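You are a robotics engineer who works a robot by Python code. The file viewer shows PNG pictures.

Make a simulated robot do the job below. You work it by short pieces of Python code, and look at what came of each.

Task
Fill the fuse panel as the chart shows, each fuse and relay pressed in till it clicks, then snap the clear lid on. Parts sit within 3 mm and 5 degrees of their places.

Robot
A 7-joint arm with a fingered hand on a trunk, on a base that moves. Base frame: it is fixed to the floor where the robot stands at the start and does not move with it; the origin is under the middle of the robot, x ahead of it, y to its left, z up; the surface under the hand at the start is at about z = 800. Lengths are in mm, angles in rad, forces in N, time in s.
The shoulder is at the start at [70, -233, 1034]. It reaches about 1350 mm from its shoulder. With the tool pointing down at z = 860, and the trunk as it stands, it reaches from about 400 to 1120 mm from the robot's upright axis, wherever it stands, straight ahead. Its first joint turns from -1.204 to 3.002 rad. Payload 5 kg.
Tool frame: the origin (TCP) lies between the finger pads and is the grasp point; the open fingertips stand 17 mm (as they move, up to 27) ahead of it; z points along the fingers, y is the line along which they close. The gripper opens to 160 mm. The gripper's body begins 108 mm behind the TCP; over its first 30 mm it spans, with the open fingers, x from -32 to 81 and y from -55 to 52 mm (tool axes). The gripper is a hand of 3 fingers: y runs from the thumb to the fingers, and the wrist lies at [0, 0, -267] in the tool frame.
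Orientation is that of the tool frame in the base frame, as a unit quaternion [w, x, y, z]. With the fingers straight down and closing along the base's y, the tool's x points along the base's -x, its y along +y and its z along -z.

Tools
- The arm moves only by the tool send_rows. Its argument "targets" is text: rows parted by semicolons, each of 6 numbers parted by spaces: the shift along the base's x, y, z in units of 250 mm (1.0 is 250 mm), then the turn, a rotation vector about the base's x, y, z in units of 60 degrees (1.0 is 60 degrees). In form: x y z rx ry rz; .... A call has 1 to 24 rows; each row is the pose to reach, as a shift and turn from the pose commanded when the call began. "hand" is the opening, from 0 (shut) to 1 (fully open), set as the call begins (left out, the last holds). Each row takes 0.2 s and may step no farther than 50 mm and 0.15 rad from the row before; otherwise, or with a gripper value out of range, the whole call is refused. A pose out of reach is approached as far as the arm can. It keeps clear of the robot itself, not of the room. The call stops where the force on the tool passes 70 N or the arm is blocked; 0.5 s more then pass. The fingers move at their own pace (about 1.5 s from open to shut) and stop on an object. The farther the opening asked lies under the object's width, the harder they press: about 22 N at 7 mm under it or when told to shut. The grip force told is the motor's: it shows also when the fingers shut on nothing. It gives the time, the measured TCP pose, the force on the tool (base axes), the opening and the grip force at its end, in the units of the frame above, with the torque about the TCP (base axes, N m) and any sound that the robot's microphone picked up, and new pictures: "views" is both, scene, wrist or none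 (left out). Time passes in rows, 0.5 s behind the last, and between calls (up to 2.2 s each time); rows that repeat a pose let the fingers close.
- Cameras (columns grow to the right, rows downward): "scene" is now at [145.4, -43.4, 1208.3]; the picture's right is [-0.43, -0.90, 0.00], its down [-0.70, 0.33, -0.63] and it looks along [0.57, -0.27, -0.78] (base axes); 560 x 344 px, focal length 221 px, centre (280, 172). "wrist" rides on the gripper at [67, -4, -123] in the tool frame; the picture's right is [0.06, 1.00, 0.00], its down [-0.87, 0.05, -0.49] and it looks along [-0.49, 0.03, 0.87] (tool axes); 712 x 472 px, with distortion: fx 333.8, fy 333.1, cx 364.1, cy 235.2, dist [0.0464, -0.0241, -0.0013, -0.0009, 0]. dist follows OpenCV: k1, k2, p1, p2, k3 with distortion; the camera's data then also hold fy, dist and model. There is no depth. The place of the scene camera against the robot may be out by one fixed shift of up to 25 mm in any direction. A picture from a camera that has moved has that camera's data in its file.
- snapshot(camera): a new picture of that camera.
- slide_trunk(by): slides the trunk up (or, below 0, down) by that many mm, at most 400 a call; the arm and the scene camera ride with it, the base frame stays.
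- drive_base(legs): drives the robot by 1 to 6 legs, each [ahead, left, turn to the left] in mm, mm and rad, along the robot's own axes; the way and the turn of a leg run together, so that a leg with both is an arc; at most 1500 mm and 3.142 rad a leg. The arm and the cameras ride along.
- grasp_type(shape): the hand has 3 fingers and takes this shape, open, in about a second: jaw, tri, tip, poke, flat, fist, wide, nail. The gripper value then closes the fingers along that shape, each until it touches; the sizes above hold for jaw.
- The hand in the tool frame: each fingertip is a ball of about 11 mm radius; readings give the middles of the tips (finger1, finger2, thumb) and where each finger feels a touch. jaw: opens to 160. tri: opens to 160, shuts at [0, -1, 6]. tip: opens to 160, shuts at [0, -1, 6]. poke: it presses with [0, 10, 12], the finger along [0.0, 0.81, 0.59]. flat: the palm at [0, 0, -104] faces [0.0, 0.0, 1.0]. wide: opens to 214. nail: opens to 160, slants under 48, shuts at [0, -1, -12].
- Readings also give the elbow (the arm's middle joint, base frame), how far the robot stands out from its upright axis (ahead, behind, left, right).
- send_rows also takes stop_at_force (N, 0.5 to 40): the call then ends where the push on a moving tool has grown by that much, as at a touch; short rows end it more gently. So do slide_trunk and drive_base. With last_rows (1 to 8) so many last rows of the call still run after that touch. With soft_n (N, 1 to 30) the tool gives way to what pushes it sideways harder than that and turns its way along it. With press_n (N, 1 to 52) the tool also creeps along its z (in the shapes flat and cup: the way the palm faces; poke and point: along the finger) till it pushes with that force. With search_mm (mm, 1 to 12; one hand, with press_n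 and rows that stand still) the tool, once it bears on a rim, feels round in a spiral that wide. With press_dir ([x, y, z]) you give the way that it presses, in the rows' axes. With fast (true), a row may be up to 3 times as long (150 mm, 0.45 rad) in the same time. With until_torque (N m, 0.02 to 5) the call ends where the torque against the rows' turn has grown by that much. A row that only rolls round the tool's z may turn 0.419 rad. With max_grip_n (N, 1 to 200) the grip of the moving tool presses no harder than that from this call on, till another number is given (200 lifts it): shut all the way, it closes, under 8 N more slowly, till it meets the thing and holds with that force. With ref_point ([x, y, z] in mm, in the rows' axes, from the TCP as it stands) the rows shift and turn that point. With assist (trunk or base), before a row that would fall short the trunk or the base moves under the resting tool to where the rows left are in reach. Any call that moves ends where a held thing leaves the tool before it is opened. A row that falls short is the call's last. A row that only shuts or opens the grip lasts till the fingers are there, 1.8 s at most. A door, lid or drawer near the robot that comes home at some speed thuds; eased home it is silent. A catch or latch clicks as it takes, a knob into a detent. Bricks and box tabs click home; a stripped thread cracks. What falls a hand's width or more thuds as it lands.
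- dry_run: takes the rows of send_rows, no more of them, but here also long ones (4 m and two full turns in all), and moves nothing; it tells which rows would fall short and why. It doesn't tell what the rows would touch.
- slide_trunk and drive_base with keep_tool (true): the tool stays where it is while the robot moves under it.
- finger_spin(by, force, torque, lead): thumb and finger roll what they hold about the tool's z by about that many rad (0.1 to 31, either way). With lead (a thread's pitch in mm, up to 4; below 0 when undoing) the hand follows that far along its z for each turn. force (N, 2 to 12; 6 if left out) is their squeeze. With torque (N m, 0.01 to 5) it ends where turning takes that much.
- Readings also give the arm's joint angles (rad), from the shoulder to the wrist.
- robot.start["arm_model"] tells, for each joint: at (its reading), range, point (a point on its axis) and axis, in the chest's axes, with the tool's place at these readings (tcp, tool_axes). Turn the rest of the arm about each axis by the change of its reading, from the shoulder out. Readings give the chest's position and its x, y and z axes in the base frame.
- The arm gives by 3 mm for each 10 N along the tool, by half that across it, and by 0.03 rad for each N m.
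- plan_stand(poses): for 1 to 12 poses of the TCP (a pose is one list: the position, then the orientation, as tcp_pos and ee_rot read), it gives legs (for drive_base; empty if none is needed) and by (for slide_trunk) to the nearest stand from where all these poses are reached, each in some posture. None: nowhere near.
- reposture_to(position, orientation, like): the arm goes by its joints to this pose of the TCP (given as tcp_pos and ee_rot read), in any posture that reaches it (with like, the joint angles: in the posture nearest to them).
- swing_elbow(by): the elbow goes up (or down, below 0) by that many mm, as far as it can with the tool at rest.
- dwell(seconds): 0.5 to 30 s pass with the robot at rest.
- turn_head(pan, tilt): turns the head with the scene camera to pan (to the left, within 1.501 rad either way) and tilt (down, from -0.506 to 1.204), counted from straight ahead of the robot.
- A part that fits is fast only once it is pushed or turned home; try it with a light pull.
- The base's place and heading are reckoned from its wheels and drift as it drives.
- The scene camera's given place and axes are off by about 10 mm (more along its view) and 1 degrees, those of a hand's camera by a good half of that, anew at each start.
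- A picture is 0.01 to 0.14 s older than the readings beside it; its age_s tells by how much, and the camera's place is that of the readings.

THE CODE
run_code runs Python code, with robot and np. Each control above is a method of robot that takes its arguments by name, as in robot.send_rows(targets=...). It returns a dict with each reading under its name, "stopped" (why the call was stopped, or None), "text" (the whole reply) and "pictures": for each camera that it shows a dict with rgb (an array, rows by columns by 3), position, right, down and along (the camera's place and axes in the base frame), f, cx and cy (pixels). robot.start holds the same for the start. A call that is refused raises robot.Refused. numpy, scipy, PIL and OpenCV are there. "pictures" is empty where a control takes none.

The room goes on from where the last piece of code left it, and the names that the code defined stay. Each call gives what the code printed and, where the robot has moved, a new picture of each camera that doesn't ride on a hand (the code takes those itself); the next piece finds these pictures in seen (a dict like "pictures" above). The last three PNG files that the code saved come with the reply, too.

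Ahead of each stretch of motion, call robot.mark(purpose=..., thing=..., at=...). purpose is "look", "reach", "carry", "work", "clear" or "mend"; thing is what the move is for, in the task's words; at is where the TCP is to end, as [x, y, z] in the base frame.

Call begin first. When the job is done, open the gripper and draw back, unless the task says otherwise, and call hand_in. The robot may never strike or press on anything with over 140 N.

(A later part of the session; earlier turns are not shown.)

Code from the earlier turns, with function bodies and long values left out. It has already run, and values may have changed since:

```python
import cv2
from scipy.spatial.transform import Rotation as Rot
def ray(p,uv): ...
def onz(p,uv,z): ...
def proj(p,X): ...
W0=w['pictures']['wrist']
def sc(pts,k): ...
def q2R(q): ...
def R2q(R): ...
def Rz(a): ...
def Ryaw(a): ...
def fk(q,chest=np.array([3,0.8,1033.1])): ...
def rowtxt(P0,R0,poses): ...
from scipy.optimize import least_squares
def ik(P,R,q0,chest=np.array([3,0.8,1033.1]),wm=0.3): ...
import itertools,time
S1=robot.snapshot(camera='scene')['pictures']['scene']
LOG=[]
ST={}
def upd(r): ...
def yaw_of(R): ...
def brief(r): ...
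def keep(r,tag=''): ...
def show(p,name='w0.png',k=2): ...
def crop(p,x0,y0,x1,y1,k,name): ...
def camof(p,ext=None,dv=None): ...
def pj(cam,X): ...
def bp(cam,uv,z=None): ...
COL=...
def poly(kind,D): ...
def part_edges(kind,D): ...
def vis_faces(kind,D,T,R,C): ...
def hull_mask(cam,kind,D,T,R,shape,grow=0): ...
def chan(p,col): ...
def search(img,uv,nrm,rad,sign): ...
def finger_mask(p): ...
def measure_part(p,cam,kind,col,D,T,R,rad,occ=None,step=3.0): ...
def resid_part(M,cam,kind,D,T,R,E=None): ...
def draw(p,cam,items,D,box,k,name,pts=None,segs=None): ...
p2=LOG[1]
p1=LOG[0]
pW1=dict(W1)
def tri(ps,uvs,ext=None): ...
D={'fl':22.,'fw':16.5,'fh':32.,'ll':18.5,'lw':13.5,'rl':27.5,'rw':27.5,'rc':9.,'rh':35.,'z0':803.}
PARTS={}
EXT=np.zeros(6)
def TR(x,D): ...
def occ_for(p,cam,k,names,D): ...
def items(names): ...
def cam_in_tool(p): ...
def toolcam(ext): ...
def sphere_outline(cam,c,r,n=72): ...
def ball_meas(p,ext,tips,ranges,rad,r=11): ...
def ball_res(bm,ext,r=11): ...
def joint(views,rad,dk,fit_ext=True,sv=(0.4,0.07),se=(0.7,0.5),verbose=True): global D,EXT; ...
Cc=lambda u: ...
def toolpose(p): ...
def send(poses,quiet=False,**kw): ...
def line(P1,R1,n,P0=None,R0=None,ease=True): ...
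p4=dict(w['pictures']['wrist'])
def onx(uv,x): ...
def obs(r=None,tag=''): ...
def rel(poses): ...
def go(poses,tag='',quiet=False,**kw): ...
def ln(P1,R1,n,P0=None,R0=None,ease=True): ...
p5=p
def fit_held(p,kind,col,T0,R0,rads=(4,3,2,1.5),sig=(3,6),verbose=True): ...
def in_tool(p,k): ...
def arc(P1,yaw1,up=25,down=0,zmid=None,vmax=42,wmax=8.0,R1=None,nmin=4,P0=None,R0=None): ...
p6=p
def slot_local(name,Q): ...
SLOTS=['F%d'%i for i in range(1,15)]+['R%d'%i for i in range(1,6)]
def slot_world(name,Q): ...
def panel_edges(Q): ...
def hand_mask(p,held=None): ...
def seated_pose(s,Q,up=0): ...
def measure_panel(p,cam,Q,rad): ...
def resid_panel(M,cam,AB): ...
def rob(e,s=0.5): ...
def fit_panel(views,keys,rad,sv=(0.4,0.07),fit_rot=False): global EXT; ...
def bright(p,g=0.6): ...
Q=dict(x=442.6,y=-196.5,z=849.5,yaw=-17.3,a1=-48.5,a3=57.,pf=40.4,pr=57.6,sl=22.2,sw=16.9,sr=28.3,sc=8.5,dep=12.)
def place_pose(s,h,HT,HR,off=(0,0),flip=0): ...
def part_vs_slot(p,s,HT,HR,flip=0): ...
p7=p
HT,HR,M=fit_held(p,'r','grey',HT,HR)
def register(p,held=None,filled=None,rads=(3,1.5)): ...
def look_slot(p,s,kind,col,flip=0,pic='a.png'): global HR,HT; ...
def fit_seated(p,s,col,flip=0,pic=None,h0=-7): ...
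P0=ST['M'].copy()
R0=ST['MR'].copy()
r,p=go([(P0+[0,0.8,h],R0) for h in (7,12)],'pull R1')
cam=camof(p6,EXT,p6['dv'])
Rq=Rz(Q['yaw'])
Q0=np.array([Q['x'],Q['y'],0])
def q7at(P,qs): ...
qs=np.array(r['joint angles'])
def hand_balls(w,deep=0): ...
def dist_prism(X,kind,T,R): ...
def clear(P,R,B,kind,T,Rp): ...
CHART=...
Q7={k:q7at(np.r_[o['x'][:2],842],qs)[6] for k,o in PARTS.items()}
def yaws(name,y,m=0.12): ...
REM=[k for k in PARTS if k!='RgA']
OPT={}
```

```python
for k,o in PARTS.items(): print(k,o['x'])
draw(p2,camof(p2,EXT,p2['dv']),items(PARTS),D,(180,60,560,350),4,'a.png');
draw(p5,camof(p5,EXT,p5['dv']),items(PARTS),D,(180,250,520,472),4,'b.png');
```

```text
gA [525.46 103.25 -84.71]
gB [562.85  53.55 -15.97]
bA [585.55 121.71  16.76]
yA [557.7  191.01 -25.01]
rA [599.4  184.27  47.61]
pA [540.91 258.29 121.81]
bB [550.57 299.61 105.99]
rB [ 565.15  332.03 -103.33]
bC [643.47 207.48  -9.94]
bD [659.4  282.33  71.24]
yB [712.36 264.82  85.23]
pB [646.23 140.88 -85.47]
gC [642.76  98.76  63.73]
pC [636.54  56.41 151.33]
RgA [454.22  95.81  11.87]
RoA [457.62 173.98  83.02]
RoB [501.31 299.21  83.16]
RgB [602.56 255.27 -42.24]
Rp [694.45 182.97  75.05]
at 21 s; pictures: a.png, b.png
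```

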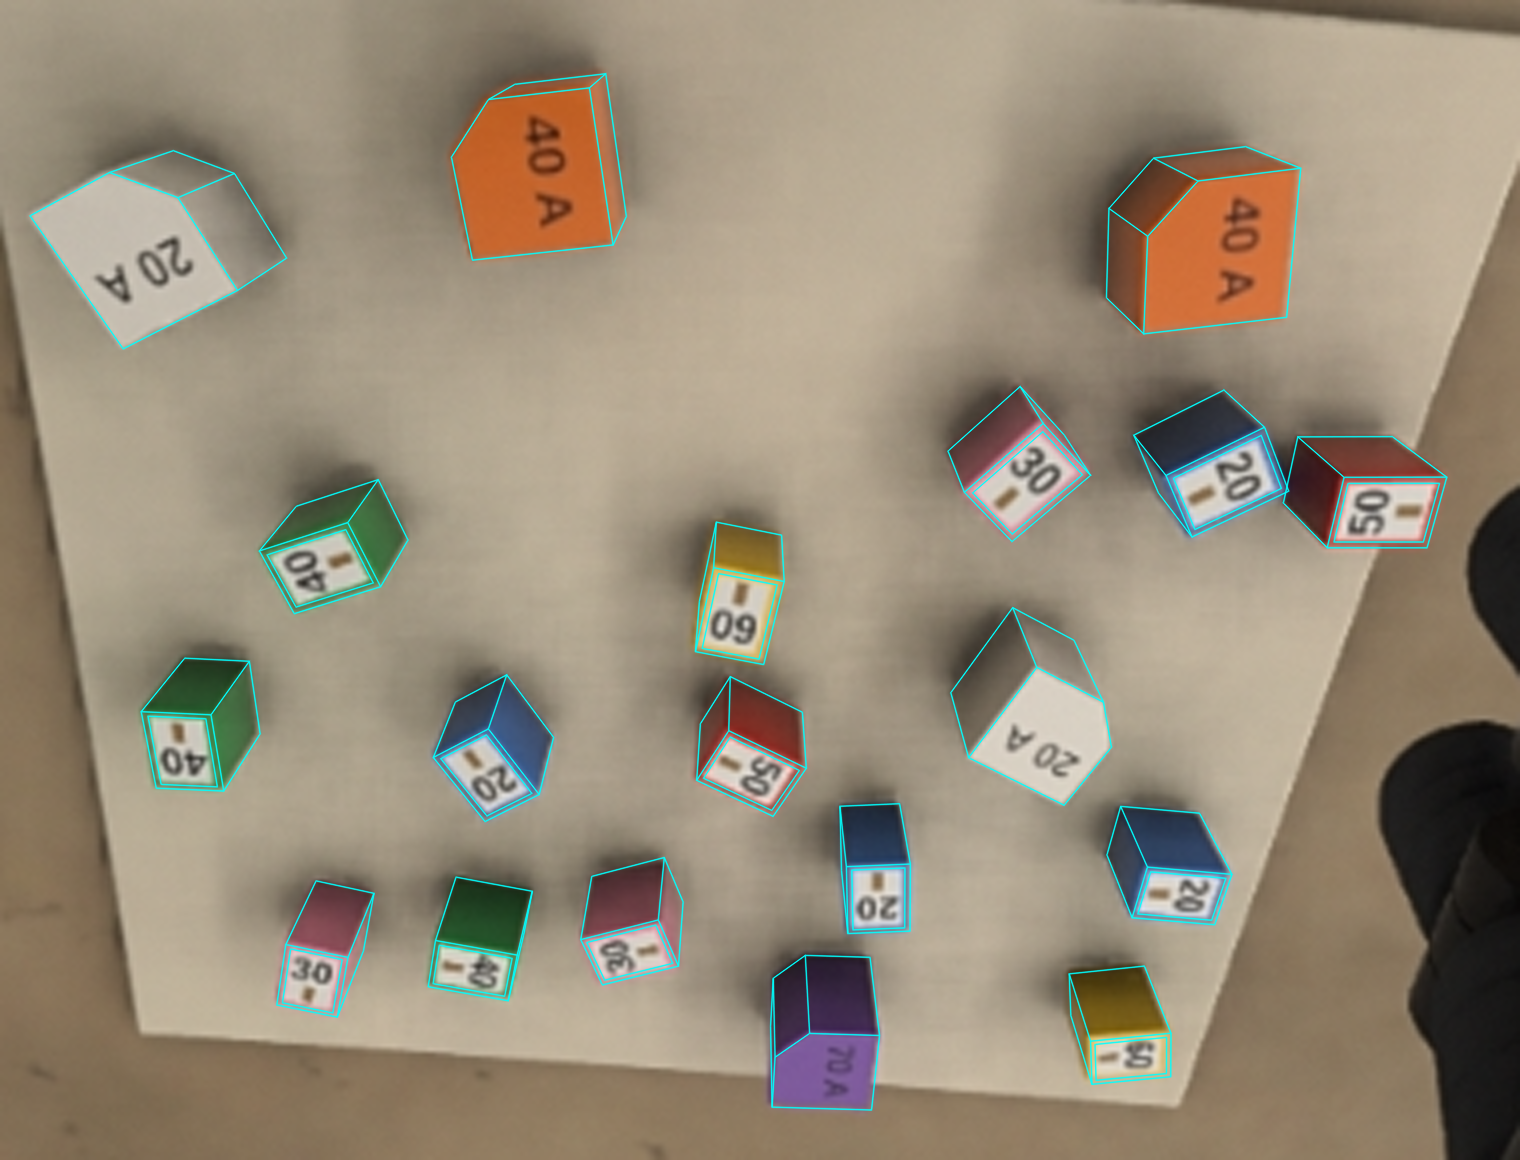

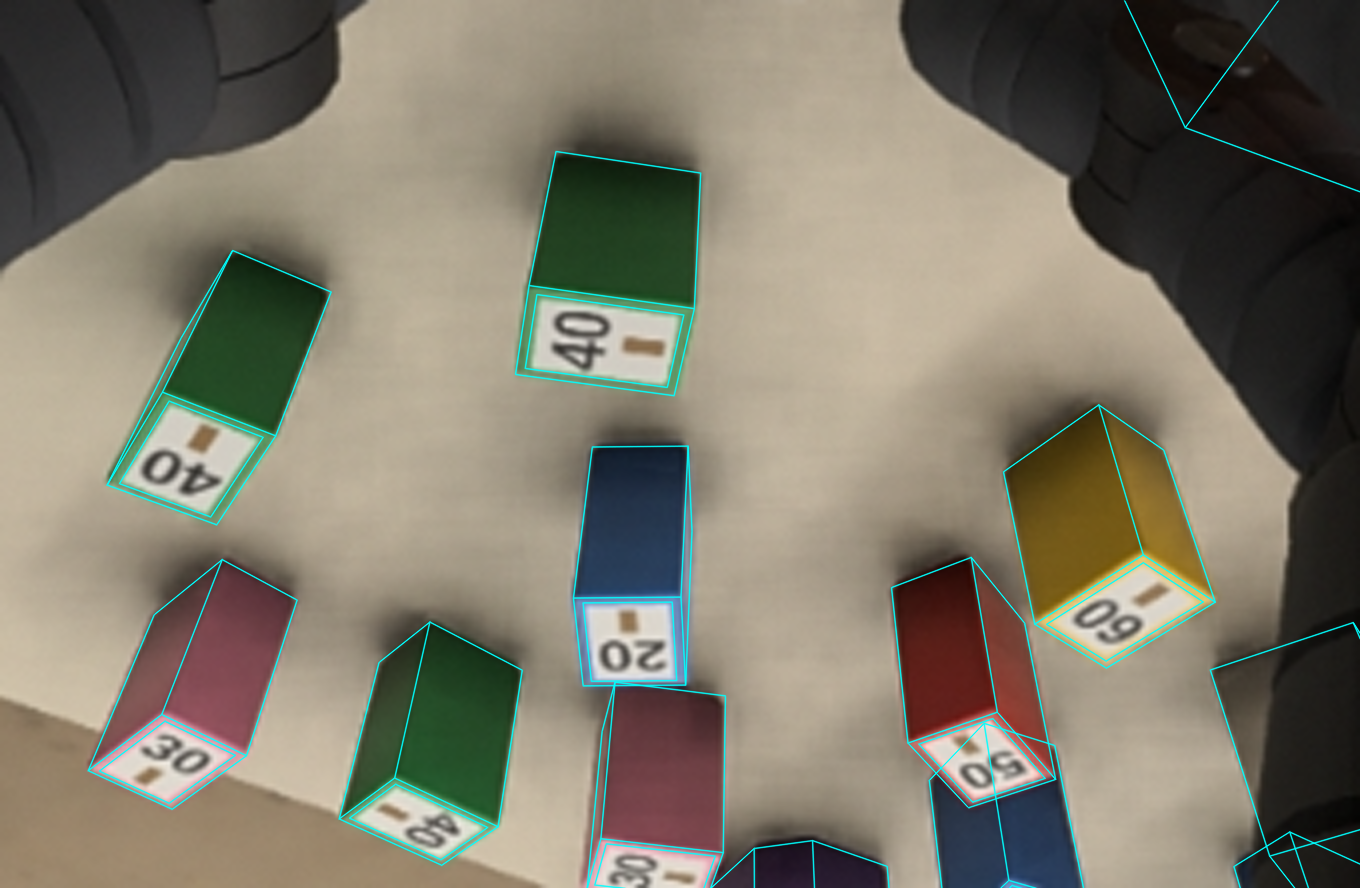

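```python
def fit_mat(p,k,x0=None,rads=(3,2,1.5),on=None,hm=True):
    o=PARTS[k]; cam=camof(p,EXT,p.get('dv')); x=(o['x'] if x0 is None else x0).copy()
    T,R=TR(x,D); c=(T-cam[0])@cam[1]
    if c[2]<60 or abs(c[0]/c[2])>1.05 or abs(c[1]/c[2])>0.68: return None
    occ=occ_for(p,cam,k,REM if on is None else on,D)
    if hm: occ=occ|hand_mask(p,p.get('held'))
    xi=x.copy()
    for rad in rads:
        M=measure_part(p,cam,o['kind'],o['col'],D,*TR(x,D),rad,occ,2.0)
        if len(M)<20: return None
        s=least_squares(lambda x: np.r_[rob(resid_part(M,cam,o['kind'],D,*TR(x,D))),(x-xi)/[5,5,15]],x); x=s.x
    e=resid_part(M,cam,o['kind'],D,*TR(x,D))
    return x,len(M),float(np.median(np.abs(e))),np.sqrt(np.diag(np.linalg.inv(s.jac.T@s.jac)))
W0v=dict(W0)
for k in REM:
    out=[]
    for p_ in (pW1,p1,p2,p4,p5,p6,p7):
        f=fit_mat(p_,k,hm='tips' in p_ and p_ in (p6,p7) if False else (p_ is p6 or p_ is p7))
        out.append('      -        ' if f is None else '%5.1f %5.1f %6.1f'%tuple(f[0]))
    print('%4s'%k,' | '.join(out))
```

```text
gA 525.1 103.4  -80.9 | 524.8 104.2  -81.9 | 525.4 102.8  -83.4 | 525.1 102.9  -85.3 | 525.6 103.3  -85.0 | 524.6 103.1  -85.0 |       -        
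  gB 562.8  53.2  -17.8 | 562.3  54.3  -20.2 | 562.7  53.0  -18.5 | 562.6  53.2  -15.6 | 563.0  53.6  -15.6 | 562.3  52.9  -18.6 | 562.2  53.1  -18.2
  bA 585.6 121.7   18.2 | 585.1 122.7   16.5 | 585.3 121.5   16.9 | 585.2 121.4   17.0 | 585.5 121.6   16.5 | 584.7 121.4   17.8 |       -        
  yA 558.3 190.1  -24.6 | 557.3 191.3  -23.1 | 557.6 190.5  -25.0 | 557.4 190.7  -25.7 | 557.7 191.1  -26.2 |       -         |       -        
  rA 598.4 184.5   49.0 | 598.2 184.9   51.2 | 599.1 183.9   50.2 | 599.1 183.9   47.2 | 599.5 184.3   47.6 |       -         |       -        
  pA 541.4 257.9  121.4 | 540.6 258.7  121.4 | 540.7 258.1  121.9 |       -         |       -         |       -         |       -        
  bB 550.0 299.7  107.7 | 550.0 300.0  103.4 | 550.5 299.3  107.2 |       -         |       -         |       -         |       -        
  rB 565.0 332.6 -100.4 | 564.8 332.6 -101.2 | 564.9 331.5 -103.7 |       -         |       -         |       -         |       -        
  bC 643.8 207.5  -12.2 | 642.8 208.2  -11.8 | 643.0 207.3  -10.9 | 642.8 206.8   -7.5 | 643.6 207.4   -8.0 |       -         |       -        
  bD 659.7 282.6   73.4 | 658.7 283.0   72.8 | 659.1 281.9   71.0 | 658.4 281.5   73.3 |       -         |       -         |       -        
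  yB 713.1 265.3   84.3 | 712.1 265.5   85.2 | 711.9 264.3   86.2 | 711.9 264.1   85.4 |       -         |       -         |       -        
  pB 647.6 140.5  -85.5 | 645.4 141.9  -91.0 | 646.7 140.5  -88.7 | 647.1 141.0  -83.2 | 645.5 140.5  -86.6 | 645.9 140.6  -99.3 |       -        
  gC 642.5  99.2   60.4 | 641.8  99.9   61.2 | 642.6  98.9   64.8 | 642.5  98.3   64.6 | 642.6  98.7   64.4 |       -         | 642.2  98.0   59.9
  pC 636.2  56.8  150.2 | 634.9  57.9  149.4 | 636.0  56.1  149.5 | 636.4  56.0  151.7 | 636.7  56.5  152.1 |       -         | 635.6  55.9  150.9
 RoA 457.3 173.9   83.4 | 457.0 174.7   82.7 | 457.6 173.7   83.1 |       -         |       -         |       -         |       -        
 RoB 501.6 299.1   79.7 | 500.8 299.7   82.8 | 501.2 298.9   82.9 |       -         |       -         |       -         |       -        
 RgB 602.3 256.0  -39.7 | 601.6 256.0  -42.6 | 602.4 255.0  -42.4 | 601.6 253.9  -43.8 | 601.4 254.5  -41.6 |       -         |       -        
  Rp 694.5 183.9   67.1 | 693.2 184.1   72.1 | 694.0 182.7   75.7 | 694.4 182.4   76.2 |       -         |       -         |       -
at 21 s; pictures: none, as the robot has not moved
```

```python
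import random,math
FREE=[s_ for s_ in SLOTS if s_!='R1']
SW={s_:slot_world(s_,Q) for s_ in SLOTS}
PY={(s_,kk):(yaws(s_,Q['yaw']+kk,0.03) or [None])[0] for s_ in SLOTS for kk in (0,180,-90)}
def nb(s_,d):
    i=int(s_[1:])+d
    if s_[0]=='R': return 'R%d'%i if 1<=i<=5 else None
    return 'F%d'%i if (i-1)//7==(int(s_[1:])-1)//7 and 1<=i<=14 else None
XY={k:tuple(PARTS[k]['x'][:2]) for k in REM}
def cost(seq,verbose=False):
    c=0; pos=SW['R1'][:2]; y=-22; left=set(REM); fill={'R1'}
    for k,s_,kk in seq:
        left.discard(k); yp,cl=OPT[k,kk]; ys=PY[s_,kk]
        if ys is None: c+=1000; continue
        pen=sum((5-v)*1.5+(20 if v<2.5 else 0) for j,v in cl.items() if j in left and v<5)
        if abs(Q7[k]-math.radians(yp))>2.85: pen+=2
        if kk!=-90:
            th,fi=(nb(s_,1),nb(s_,-1)) if kk==0 else (nb(s_,-1),nb(s_,1))
            f=1 if s_[0]=='F' else 0.3
            pen+=f*((th in fill)*1.2+(th in fill and fi in fill)*6)
        if kk==180: pen+=0.3
        t1=max(math.dist(pos,XY[k])/220,abs(yp-y)/65)+abs(yp-y)/300; t2=max(math.dist(XY[k],SW[s_][:2])/220,abs(ys-yp)/65)
        c+=t1+t2+pen
        if verbose: print(k,s_,kk,'pick %.0f place %.0f'%(yp,ys),'turns %.0f %.0f'%(yp-y,ys-yp),'pen %.1f'%pen,{j:v for j,v in cl.items() if j in left})
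        pos=SW[s_][:2]; y=ys; fill.add(s_)
    return c
def anneal(seed,N=50000):
    rd=random.Random(seed); sl={c:[s_ for s_ in FREE if CHART[s_]==c] for c in COL}; seq=[]
    for k in REM: seq.append((k,sl[PARTS[k]['col']].pop(),[kk for (j,kk) in OPT if j==k][0]))
    c=cost(seq); best=(c,seq)
    for it in range(N):
        T=4*(0.02/4)**(it/N); s2=list(seq); u=rd.random(); i=rd.randrange(len(seq)); j=rd.randrange(len(seq))
        if u<0.45: s2.insert(j,s2.pop(i))
        elif u<0.6: s2[i],s2[j]=s2[j],s2[i]
        elif u<0.8:
            js=[j for j in range(len(seq)) if j!=i and PARTS[seq[j][0]]['col']==PARTS[seq[i][0]]['col']]
            if not js: continue
            j=rd.choice(js); a,b=s2[i],s2[j]
            if rd.random()<0.5: s2[i]=(a[0],b[1],a[2]); s2[j]=(b[0],a[1],b[2])
            else: s2[i]=(b[0],a[1],b[2]); s2[j]=(a[0],b[1],a[2])
        else: s2[i]=(s2[i][0],s2[i][1],rd.choice([kk for (j,kk) in OPT if j==s2[i][0]]))
        c2=cost(s2)
        if c2<c or rd.random()<math.exp((c-c2)/T): seq,c=s2,c2
        if c<best[0]: best=(c,seq)
    return best
t0=time.time(); res=[anneal(i) for i in range(6)]; print([round(x[0],1) for x in res],time.time()-t0)
SEQ=min(res)[1]; cost(SEQ,True)
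```

```text
[np.float64(1076.1), np.float64(1076.1), np.float64(1075.5), np.float64(1075.4), np.float64(1075.4), np.float64(1076.1)] 61.29940986633301
bC F10 0 pick -10 place -17 turns 12 -7 pen 0.0 {'RgB': 5.8}
rB F9 180 pick 77 place 163 turns 94 86 pen 1.7 {'bB': 4.1}
RgB R5 180 pick 138 place 163 turns -25 25 pen 0.3 {}
RoA R2 180 pick 263 place 163 turns 100 -100 pen 2.7 {}
pB F1 180 pick 95 place 163 turns -68 68 pen 0.3 {}
pA F11 0 pick 122 place -17 turns -41 -139 pen 0.0 {}
gC F12 0 pick 64 place -17 turns 81 -81 pen 0.0 {}
bD F2 0 pick 71 place -17 turns 88 -88 pen 0.0 {}
RoB R4 -90 pick -7 place -107 turns 10 -100 pen 0.0 {}
gB F3 0 pick -16 place -17 turns 91 -1 pen 0.0 {}
bB F4 0 pick 106 place -17 turns 123 -123 pen 0.0 {}
yA F5 0 pick -25 place -17 turns -8 8 pen 0.0 {}
yB F13 0 pick 85 place -17 turns 102 -102 pen 0.0 {}
bA F14 0 pick 17 place -17 turns 34 -34 pen 0.0 {'rA': 5.4}
gA F8 180 pick 95 place 163 turns 112 68 pen 0.3 {}
pC F6 0 pick 151 place -17 turns -12 -168 pen 0.0 {}
rA F7 0 pick 48 place -17 turns 65 -65 pen 0.0 {}
at 21 s; pictures: none, as the robot has not moved
```

```python
def dry(poses):
    r=robot.dry_run(targets=rel(poses)); return r['text'].split('\n')[0]
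M0=ST['M']; 
print(dry([(M0+[0,0,40],Ryaw(-22)),(SW['R3']+[0,0,60],Ryaw(-70)),(SW['R3']+[0,0,60],Ryaw(-107)),(SW['R3']+[0,0,20],Ryaw(-107))]))
print(dry([(M0+[0,0,40],Ryaw(-22)),(SW['R3']+[0,0,60],Ryaw(-70)),(SW['R3']+[0,0,60],Ryaw(-110)),(SW['R3']+[0,0,20],Ryaw(-110))]))
print(dry([(M0+[0,0,40],Ryaw(-22)),(SW['R4']+[0,0,60],Ryaw(-70)),(SW['R4']+[0,0,60],Ryaw(-109)),(SW['R4']+[0,0,20],Ryaw(-109))]))
print(dry([(M0+[0,0,40],Ryaw(-22)),(SW['R2']+[0,0,60],Ryaw(-70)),(SW['R2']+[0,0,60],Ryaw(-107)),(SW['R2']+[0,0,20],Ryaw(-107))]))
print(dry([(M0+[0,0,40],Ryaw(-22)),([457,174,900],Ryaw(100)),([457,174,900],Ryaw(200)),([457,174,880],Ryaw(263)),([457,174,843],Ryaw(263))]))
print(dry([(M0+[0,0,40],Ryaw(-22)),([712,265,900],Ryaw(85)),([712,265,840],Ryaw(85))]))
print(dry([(M0+[0,0,40],Ryaw(-22)),(SW['F7']+[0,0,60],Ryaw(-17)),(SW['F7']+[0,0,10],Ryaw(-17))]))
```

```text
every row is in reach
every row is in reach
every row is in reach
would fall short: row 4 (row 4: joint 5, 7 at its end (1 is at the shoulder); short by 20.0 mm and 0.017 rad; the last pose is in reach with the trunk moved by 100.0 mm; with assist the robot looks for a place from which the rows are in reach)
would fall short: row 3, 4, 5 (row 3: joint 5, 7 at its end (1 is at the shoulder); short by 1.0 mm and 1.431 rad; another posture of the arm reaches the last pose; with assist the robot looks for a place from which the rows are in reach)
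every row is in reach
every row is in reach
at 21 s; pictures: scene
```

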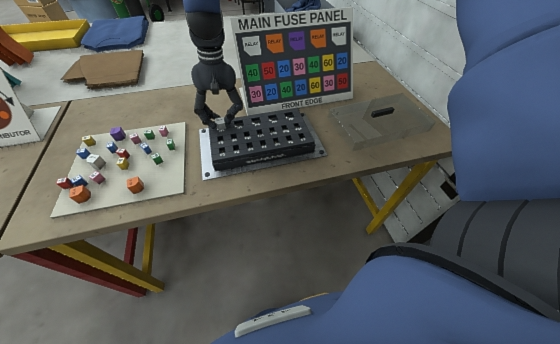

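```python
PY['R3',-90]=Q['yaw']-90
res=[anneal(i,45000) for i in range(6)]; print([round(float(x[0]),1) for x in res])
SEQ=min(res)[1]; cost(SEQ,True)
```

```text
[80.0, 79.9, 80.2, 79.7, 81.0, 81.3]
bC F10 0 pick -10 place -17 turns 12 -7 pen 0.0 {'RgB': 5.8}
bD F2 0 pick 71 place -17 turns 88 -88 pen 0.0 {'RgB': 5.5}
rB F9 180 pick 77 place 163 turns 94 86 pen 1.7 {'bB': 4.1}
RgB R5 180 pick 138 place 163 turns -25 25 pen 0.3 {}
RoA R2 180 pick 263 place 163 turns 100 -100 pen 2.7 {}
pB F1 180 pick 95 place 163 turns -68 68 pen 0.3 {}
pA F11 0 pick 122 place -17 turns -41 -139 pen 0.0 {}
gC F12 0 pick 64 place -17 turns 81 -81 pen 0.0 {}
yB F13 0 pick 85 place -17 turns 102 -102 pen 0.0 {}
gB F3 0 pick -16 place -17 turns 1 -1 pen 0.0 {}
bA F4 0 pick 17 place -17 turns 34 -34 pen 0.0 {'rA': 5.4}
RoB R4 -90 pick -7 place -107 turns 10 -100 pen 0.0 {}
Rp R3 -90 pick -15 place -107 turns 92 -92 pen 0.0 {}
yA F5 0 pick -25 place -17 turns 82 8 pen 0.0 {}
bB F14 0 pick 106 place -17 turns 123 -123 pen 0.0 {}
gA F8 180 pick 95 place 163 turns 112 68 pen 0.3 {}
pC F6 0 pick 151 place -17 turns -12 -168 pen 0.0 {}
rA F7 0 pick 48 place -17 turns 65 -65 pen 0.0 {}
at 21 s; pictures: none, as the robot has not moved
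```

```python
SEQ=list(SEQ); FILLED=['R1']; SEAT={'R1':'grey'}
def Rx(a): return Rot.from_euler('x',a,degrees=True).as_matrix()
LEAN=3.0; GD={'f':4.5,'r':6.0}; GC={'f':np.array([0,-0.7,5.5]),'r':np.array([0,-1.0,5.8])}
NAME=lambda k: {'green':'green 40 A fuse','blue':'blue 20 A fuse','yellow':'yellow 60 A fuse','red':'red 50 A fuse','pink':'pink 30 A fuse'}.get(PARTS[k]['col'],PARTS[k]['col']+' relay')
def near(y,ref): return ref+((y-ref+180)%360-180)
def grasp_pose(k,kk):
    o=PARTS[k]; y=near(o['x'][2]+kk,OPT[k,kk][0]); R=Ryaw(y)@Rx(-LEAN)
    c=np.r_[o['x'][:2],D['z0']+poly(o['kind'],D)[1]-GD[o['kind']]]
    return c-R@GC[o['kind']],R,y
def run(rows,tag,**kw):
    P=[ST['M']]+[a for a,b in rows]; R=[ST['MR']]+[b for a,b in rows]
    ms=max(np.linalg.norm(a-b) for a,b in zip(P[1:],P[:-1])); mr=max(np.linalg.norm(Rot.from_matrix(a@b.T).as_rotvec()) for a,b in zip(R[1:],R[:-1]))
    if ms>49.5 or mr>0.148: kw['fast']=True
    print(tag,len(rows),'rows, step %.0f mm %.2f rad'%(ms,mr))
    r,p=go(rows,tag,**kw); ST['yaw']=near(yaw_of(ST['MR']),ST['yaw_next']); return r,p
def remeasure(p,k,pic='a.png'):
    best=None
    for dy in (0,-5,5):
        f=fit_mat(p,k,PARTS[k]['x']+[0,0,dy],rads=(5,3,2,1.5),hm=False)
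        if f is not None and (best is None or f[2]/f[1]<best[2]/best[1]): best=f
    print('   part',k,'was',PARTS[k]['x'],'now',best[0],'n',best[1],'med %.2f'%best[2],'sd',best[3]); PARTS[k]['x']=best[0]
    if pic: draw(bright(p,0.8),camof(p,EXT),items([k]),D,(230,110,490,310),4,pic)
    return best
def reach(i,open_mm,hold=2,wmax=14):
    k,s_,kk=SEQ[i]; G,R,y=grasp_pose(k,kk)
    robot.mark(purpose='reach',thing='%s for %s'%(NAME(k),s_),at=G.tolist())
    rows=[(ST['M'].copy(),ST['MR'].copy())]*hold+arc(G+[0,0,33],y,up=26,down=14,zmid=925,R1=R,wmax=wmax,vmax=46)
    r,p=run(rows,'reach '+k,hand=open_mm/160); p['on']=list(REM); remeasure(p,k); return r,p
ST['yaw']=-22.6
r,p=reach(0,37,hold=3); show(p)
```

```text
reach bC 13 rows, step 45 mm 0.04 rad
t=25.6 tcp_pos=[644.9, 210.4, 870.6] force=[0.0, 0.4, 0.1] ft_torque=[0.01, 0.04, 0.02] gripper_width=37.4 finger_force=0.2 stopped=None yaw=-10.1 tilt= [0.63 3.28] q= [2.002, -0.017, -2.054, 1.475, -1.058, 0.468, 1.593] | joints allow a turn about the tool's z of: [1.571, -4.887]
   M [642.93 209.85 871.6 ] yaw -10.09 tilt [0.63 3.26] err [-0.61  1.97 -1.32] tips [[15.9, 30.5, 7.0], [-14.7, 28.6, 6.7], [-0.3, -30.7, 4.7]]
   part bC was [643.47 207.48  -9.94] now [644.11 207.62 -10.99] n 142 med 0.37 sd [0.09 0.07 0.51]
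at 26 s; pictures: scene, a.png, w0.png
```

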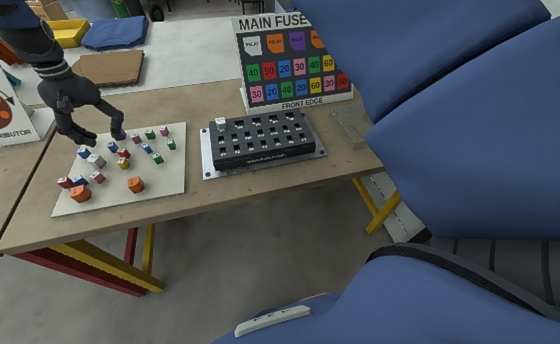

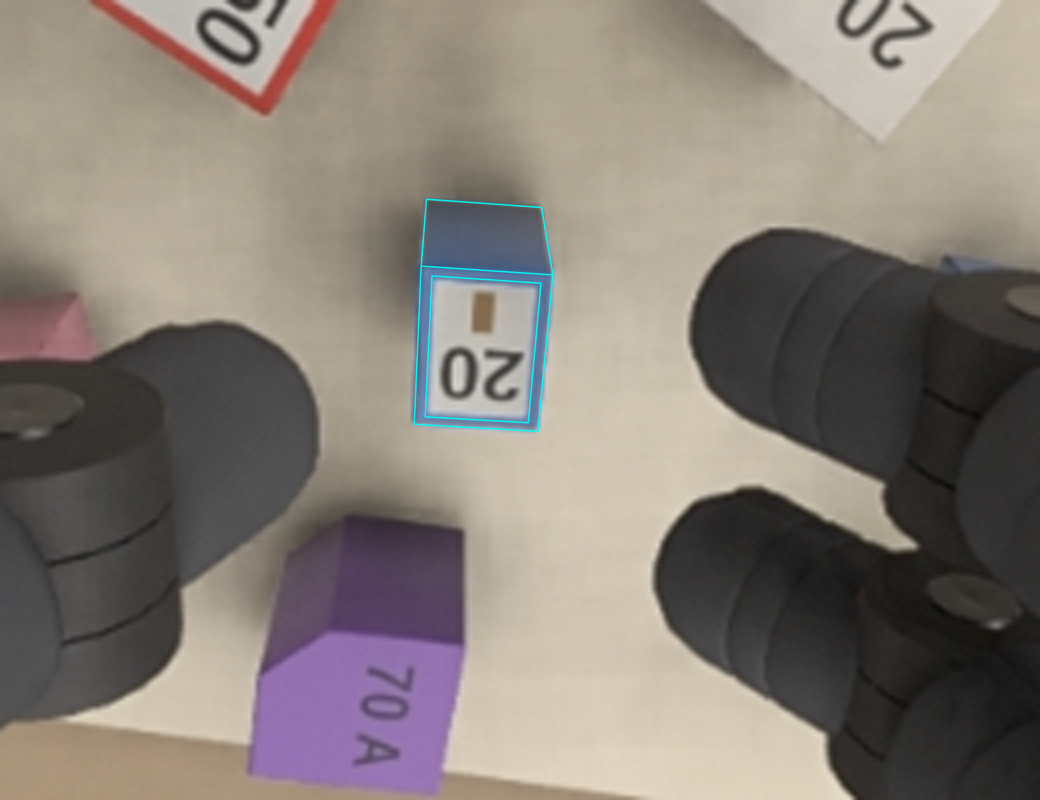

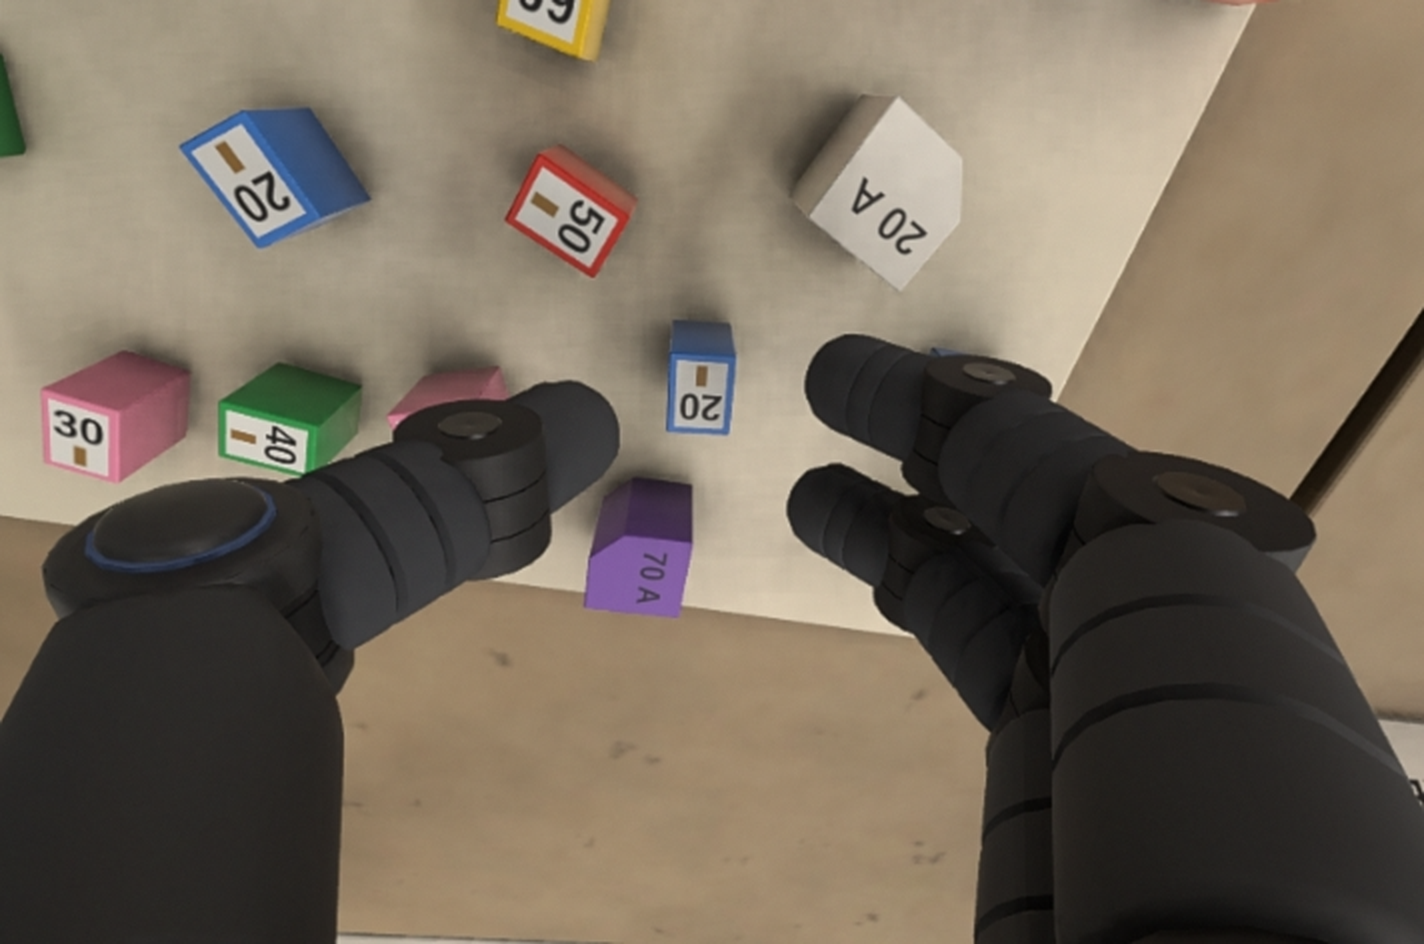

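```python
def descend(i):
    k,s_,kk=SEQ[i]; p=obs(None,'hover rest '+k); print('   rest M',ST['M']); remeasure(p,k,None)
    G,R,y=grasp_pose(k,kk); op=27 if PARTS[k]['kind']=='f' else 39; h=ST['M'][2]-G[2]
    rows=[(G+[0,0,h*f],R) for f in (0.75,0.42,0.14,0.0)]
    r,p=go(rows,'at '+k,hand=op/160); p['on']=list(REM); remeasure(p,k)
    G,R,y=grasp_pose(k,kk); e=R.T@(ST['M']-G); print('   off in tool axes',e,'yaw %.1f'%(near(yaw_of(ST['MR']),y)-y)); return r,p,e
r,p,e=descend(0)
```

```text
rest M [642.93 209.85 871.6 ]
   part bC was [644.11 207.62 -10.99] now [644.12 207.62 -10.84] n 142 med 0.40 sd [0.09 0.07 0.51]
t=26.9 tcp_pos=[644.6, 206.2, 842.6] force=[-0.1, 0.4, -0.1] ft_torque=[0.0, -0.01, 0.0] gripper_width=29.1 finger_force=0.0 stopped=None yaw=-10.7 tilt= [0.38 2.84] q= [1.97, -0.024, -2.079, 1.47, -1.038, 0.445, 1.6] | joints allow a turn about the tool's z of: [1.571, -4.887]
   M [645.66 205.77 842.65] yaw -10.63 tilt [0.44 2.95] err [ 1.46 -2.26  2.73] tips [[15.5, 24.2, 5.8], [-14.8, 24.9, 6.1], [0.1, -24.8, 4.2]]
   part bC was [644.12 207.62 -10.84] now [645.4  207.25 -11.37] n 160 med 0.33 sd [0.08 0.05 0.36]
   off in tool axes [-0.55 -1.67 -2.82] yaw 0.7
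at 27 s; pictures: scene, a.png
```

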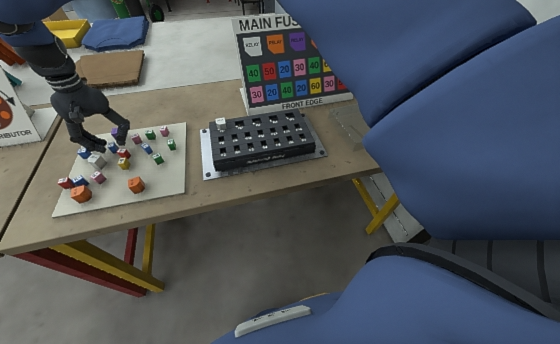

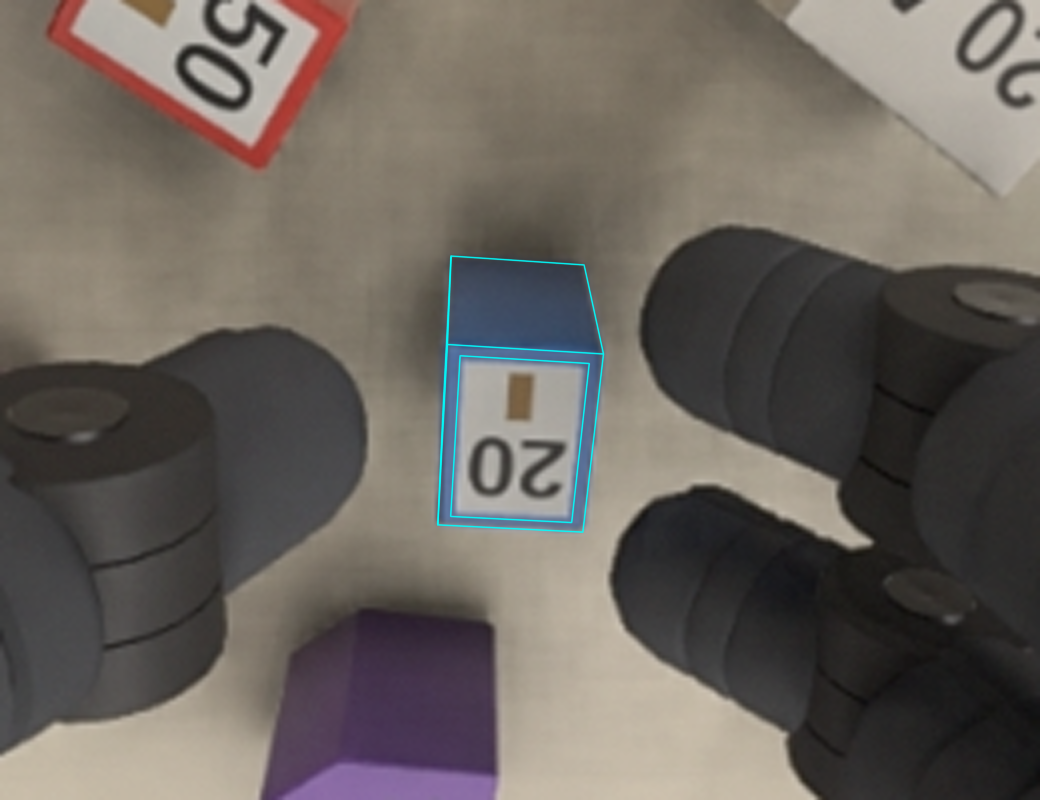

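```python
print(r['chest position'],r['chest axes'],r['trunk travel left (down, up)'])
pa=p
r=upd(robot.dwell(seconds=0.6)); p=obs(None,'dwell'); print(r['t'],ST['M'],r['tcp_pos'],r['chest position'],r['chest axes'],r['fingertips'],r['joint angles'])
D.update(fl=21.5,fw=16.0,rl=27.5,rw=27.5)
for q in (pa,p):
    T0,R0=in_tool(q,'bC'); fit_held(q,'f','blue',T0,R0,sig=(3,0.3))
q=LOG[-3]; T0,R0=in_tool(q,'bC'); T,R,M=fit_held(q,'f','blue',T0,R0,sig=(3,0.3))
T0,R0=in_tool(p,'bC'); T,R,M=fit_held(p,'f','blue',T0,R0,sig=(3,0.3))
e=resid_part(M,toolcam(EXT),'f',D,T,R)
for j in np.unique(M[:,0]): print(int(j),part_edges('f',D)[int(j)][2:],(M[:,0]==j).sum(),e[M[:,0]==j].mean().round(2))
draw(p,toolcam(EXT),[('f',T,R)],D,(310,160,410,260),10,'a.png',M[:,4:6]);
```

```text
[-150.7, 94.6, 1156.1] [[0.9942, -0.1076, -0.0051], [0.1076, 0.9942, 0.001], [0.005, -0.0016, 1.0]] [-545.0, 395.0]
27.5 [645.7  205.79 842.77] [644.7, 206.2, 842.8] [-150.8, 94.6, 1156.1] [[0.9942, -0.1076, -0.0051], [0.1076, 0.9942, 0.001], [0.005, -0.0016, 1.0]] [[15.5, 24.2, 5.8], [-14.8, 24.9, 6.1], [0.1, -24.8, 4.2]] [1.97, -0.024, -2.079, 1.47, -1.038, 0.445, 1.6]
held: shift [-0.41  0.06  0.89  0.42  0.33  0.1 ] sd [0.27 0.05 0.53 0.2  0.26 0.24] n 168 rms 0.51 grip centre [ 0.1  0.9 11.7] axis [-0.22  3.41]
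held: shift [-0.36  0.05  0.96  0.44  0.3   0.1 ] sd [0.27 0.05 0.54 0.2  0.26 0.24] n 168 rms 0.52 grip centre [ 0.19  0.85 11.9 ] axis [-0.21  3.43]
held: shift [ 1.14  0.09  0.4   0.    0.17 -0.06] sd [0.33 0.07 0.79 0.26 0.27 0.26] n 142 rms 0.55 grip centre [-1.71 -4.35 39.92] axis [-0.21  3.32]
held: shift [-0.36  0.05  0.96  0.44  0.3   0.1 ] sd [0.27 0.05 0.54 0.2  0.26 0.24] n 168 rms 0.52 grip centre [ 0.19  0.85 11.9 ] axis [-0.21  3.43]
0 ('e', ('t', 0)) 22 -0.16
2 ('e', (0, 1)) 11 -0.18
4 ('e', ('b', 1)) 16 -0.11
7 ('e', ('b', 2)) 20 -0.24
8 ('e', (2, 3)) 13 -0.2
9 ('e', ('t', 3)) 17 -0.06
12 ('l', ('t', 't')) 19 1.09
13 ('l', ('t', 't')) 16 0.82
14 ('l', ('t', 't')) 19 0.5
15 ('l', ('t', 't')) 15 0.85
at 27 s; pictures: scene, a.png
```

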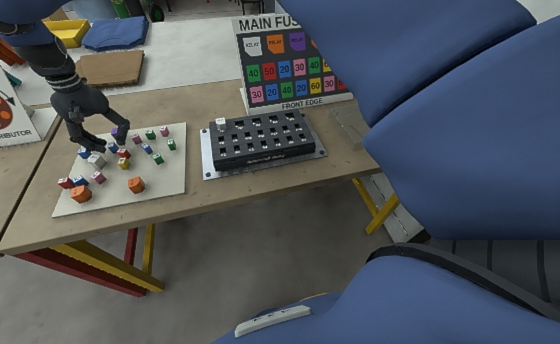

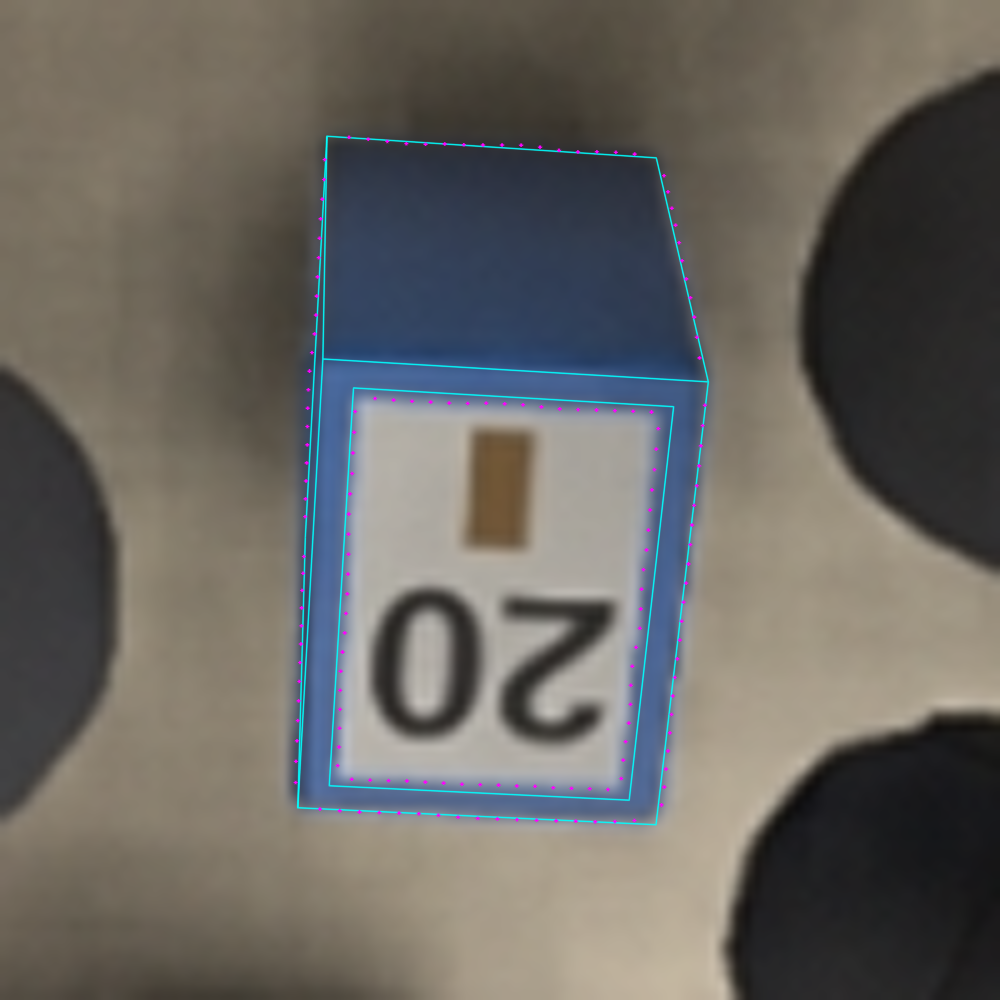

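```python
D.update(ll=18.3,lw=12.8)
def fit_held(p,kind,col,T0,R0,rads=(4,3,2,1.5),sig=(3,6),verbose=True,toponly=False):
    "pose of a part in the tool frame"
    tc=toolcam(EXT); occ=np.zeros(p['rgb'].shape[:2],bool); E=part_edges(kind,D); lab=np.array([e[2]=='l' for e in E]); top=np.array(['t' in e[3] for e in E])
    for c in p['tips']:
        if c[0]>5:
            uv=pj(tc,sphere_outline(tc,np.array(c),11.6)); m=np.zeros(occ.shape,np.uint8); cv2.fillConvexPoly(m,cv2.convexHull(uv.round().astype(np.int32)),1); occ|=m>0
    h=poly(kind,D)[1]; cen=np.array([0,0,h-GD[kind]]); c0=T0+R0@cen; x=np.zeros(7)
    def pose(x):
        R=Rot.from_rotvec(np.radians(x[3:6])).as_matrix()@R0; return c0+x[:3]-R@cen,R
    for rad in rads:
        M=measure_part(p,tc,kind,col,D,*pose(x),rad,occ,2.0)
        if toponly: M=M[top[M[:,0].astype(int)]]
        L=lab[M[:,0].astype(int)]
        def f(x): return np.r_[rob(resid_part(M,tc,kind,D,*pose(x))-L*x[6]),x[:6]/np.repeat(sig,3),x[6]/0.25]
        s=least_squares(f,x); x=s.x
    T,R=pose(x); sd=np.sqrt(np.diag(np.linalg.inv(s.jac.T@s.jac))); e=resid_part(M,tc,kind,D,T,R)-L*x[6]
    ST['fit']=(len(M),float(np.median(np.abs(e))),float((np.abs(e)<0.6).sum()))
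    if verbose: print('   held: shift',x,'sd',sd[:6],'n',len(M),'med %.2f'%ST['fit'][1],'grip centre',T+R@cen,'axis',np.degrees(R[:2,2]),'spin %.1f'%np.degrees(np.arctan2(R[1,0],R[0,0])))
    return T,R,M
def best_held(p,kind,col,T0,R0,pic='a.png',**kw):
    best=None
    for d in ([0,0,0],[0,1.5,0],[0,-1.5,0],[1.5,0,0],[-1.5,0,0]):
        try: T,R,M=fit_held(p,kind,col,T0+d,R0,verbose=False,**kw)
        except Exception as ex: continue
        if best is None or ST['fit'][2]>best[0]: best=(ST['fit'][2],T,R)
    T,R,M=fit_held(p,kind,col,best[1],best[2],rads=(2,1.5),**kw)
    if pic: draw(bright(p,0.8),toolcam(EXT),[(kind,T,R)],D,(280,140,440,280),6,pic,M[:,4:6])
    return T,R
def close(i,p,hand=0.0):
    global HT,HR
    k,s_,kk=SEQ[i]; o=PARTS[k]; T,R=best_held(p,o['kind'],o['col'],*in_tool(p,k),pic=None,sig=(1.0,1.0))
    c=T+R@[0,0,poly(o['kind'],D)[1]-GD[o['kind']]]; d=c-GC[o['kind']]; print('   correction in tool axes',d)
    G=ST['M']+ST['MR']@d; Rg=grasp_pose(k,kk)[1]; Tw,Rw=ST['M']+ST['MR']@T,ST['MR']@R
    r,p=go([(G,Rg)]*3,'grip '+k,hand=hand)
    HT,HR=best_held(p,o['kind'],o['col'],p['MR'].T@(Tw-p['M']),p['MR'].T@Rw)
    return r,p
r,p=close(0,p)
```

```text
held: shift [ 0.03 -0.   -0.06  0.   -0.02 -0.02  0.24] sd [0.26 0.04 0.51 0.22 0.34 0.31] n 167 med 0.11 grip centre [0.77 0.92 8.26] axis [0.13 3.29] spin -179.4
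   correction in tool axes [0.77 1.62 2.76]
t=28.5 tcp_pos=[644.8, 209.5, 841.2] force=[-0.6, 0.5, 0.5] ft_torque=[0.0, 0.03, 0.01] gripper_width=11.8 finger_force=11.6 stopped=None yaw=-11.6 tilt= [0.73 2.69] q= [1.967, -0.028, -2.075, 1.471, -1.042, 0.433, 1.623] | mean force: [-0.27, 0.05, 0.28] / touch: [[12.2, 6.5, 6.0], [-9.6, 7.8, 7.0], [0.5, -9.4, 6.3]] / joints allow a turn about the tool's z of: [1.571, -4.887]
   M [643.77 207.71 841.78] yaw -11.60 tilt [0.84 2.71] err [-1.49  0.04  1.68] tips [[15.0, 16.8, 7.7], [-15.0, 15.9, 7.1], [-0.3, -20.6, 5.6]]
   held: shift [ 0.03  0.   -0.06 -0.03 -0.02 -0.02  0.19] sd [0.3  0.05 0.58 0.54 0.36 0.42] n 156 med 0.11 grip centre [-0.15 -2.14  6.52] axis [-0.25  2.38] spin 176.6
at 28 s; pictures: scene, a.png
```

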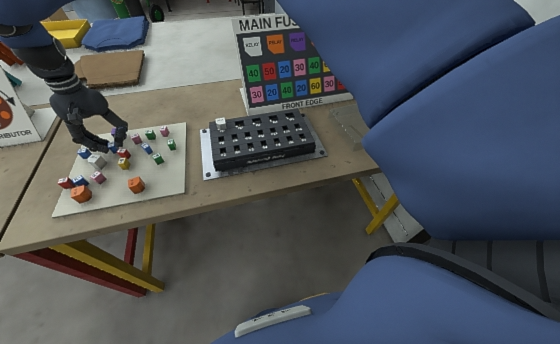

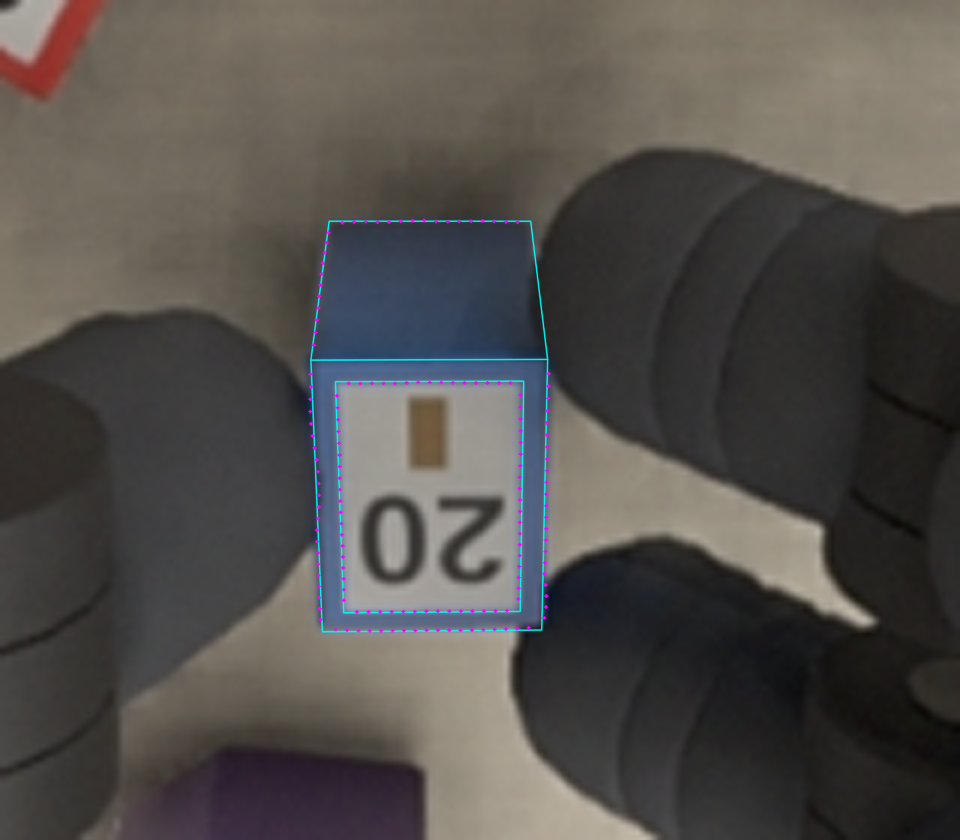

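```python
def look_slot(p,s,kind,col,pic='a.png'):
    global HT,HR
    HT,HR=best_held(p,kind,col,HT,HR,pic=None); M=register(p,(kind,HT,HR)); d,a,Pt,Rt=part_vs_slot(p,s,HT,HR)
    print('   vs',s,'d',d,'ang',a,'n',len(M),'dv',p['dv'])
    if pic:
        A,B,nm=panel_edges(Q); draw(bright(p),camof(p,EXT,p['dv']),[(kind,Pt+Rt@HT,Rt@HR)],D,(200,40,520,300),4,pic,M[:,4:6],[(u,v) for u,v,n in zip(A,B,nm) if n==s]);
    return d,a
def carry(i,wmax=14):
    k,s_,kk=SEQ[i]; o=PARTS[k]; P,R=place_pose(s_,12,HT,HR)
    robot.mark(purpose='carry',thing='%s to %s'%(NAME(k),s_),at=(P-[0,0,22]).tolist())
    if k in REM: REM.remove(k)
    r,p=run(arc(P,PY[s_,kk],up=42,down=22,zmid=935,R1=R,wmax=wmax,vmax=46),'carry '+k)
    d,a=look_slot(p,s_,o['kind'],o['col']); return r,p
r,p=carry(0)
```

```text
carry bC 13 rows, step 45 mm 0.02 rad
t=31.0 tcp_pos=[510.8, -49.2, 928.2] force=[-1.0, 0.4, -0.6] ft_torque=[-0.03, 0.0, 0.02] gripper_width=0.1 finger_force=15.0 stopped=stopped in row 11: the held thing left the tool; the commanded pose is now the measured one yaw=-17.7 tilt= [1.25 2.82] q= [2.175, 0.485, -2.084, 2.03, -1.096, 0.367, 1.71] | joints allow a turn about the tool's z of: [1.222, -4.712] / heard: thud / stopped in row 11: the held thing left the tool; the commanded pose is now the measured one
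   M [510.7  -51.04 927.4 ] yaw -17.65 tilt [1.26 2.78] err [ 55.31 103.91  33.78] tips [[14.8, 7.8, 6.3], [-15.2, 8.6, 6.0], [-0.3, -9.9, 4.9]]
   held: shift [ 0.13  0.25 -0.14  0.53 -1.91 -1.01  0.01] sd [1.4  0.5  2.28 5.7  3.91 2.16] n 10 med 0.27 grip centre [-2.3  -0.9   5.82] axis [5.07 4.59] spin 170.0
   vs F10 d [ 26.04 117.31  46.59] ang [-2.   -5.26  9.05] n 454 dv [ 1.07 -0.55 -0.22  0.01  0.02  0.08]
at 31 s; pictures: scene, a.png
```

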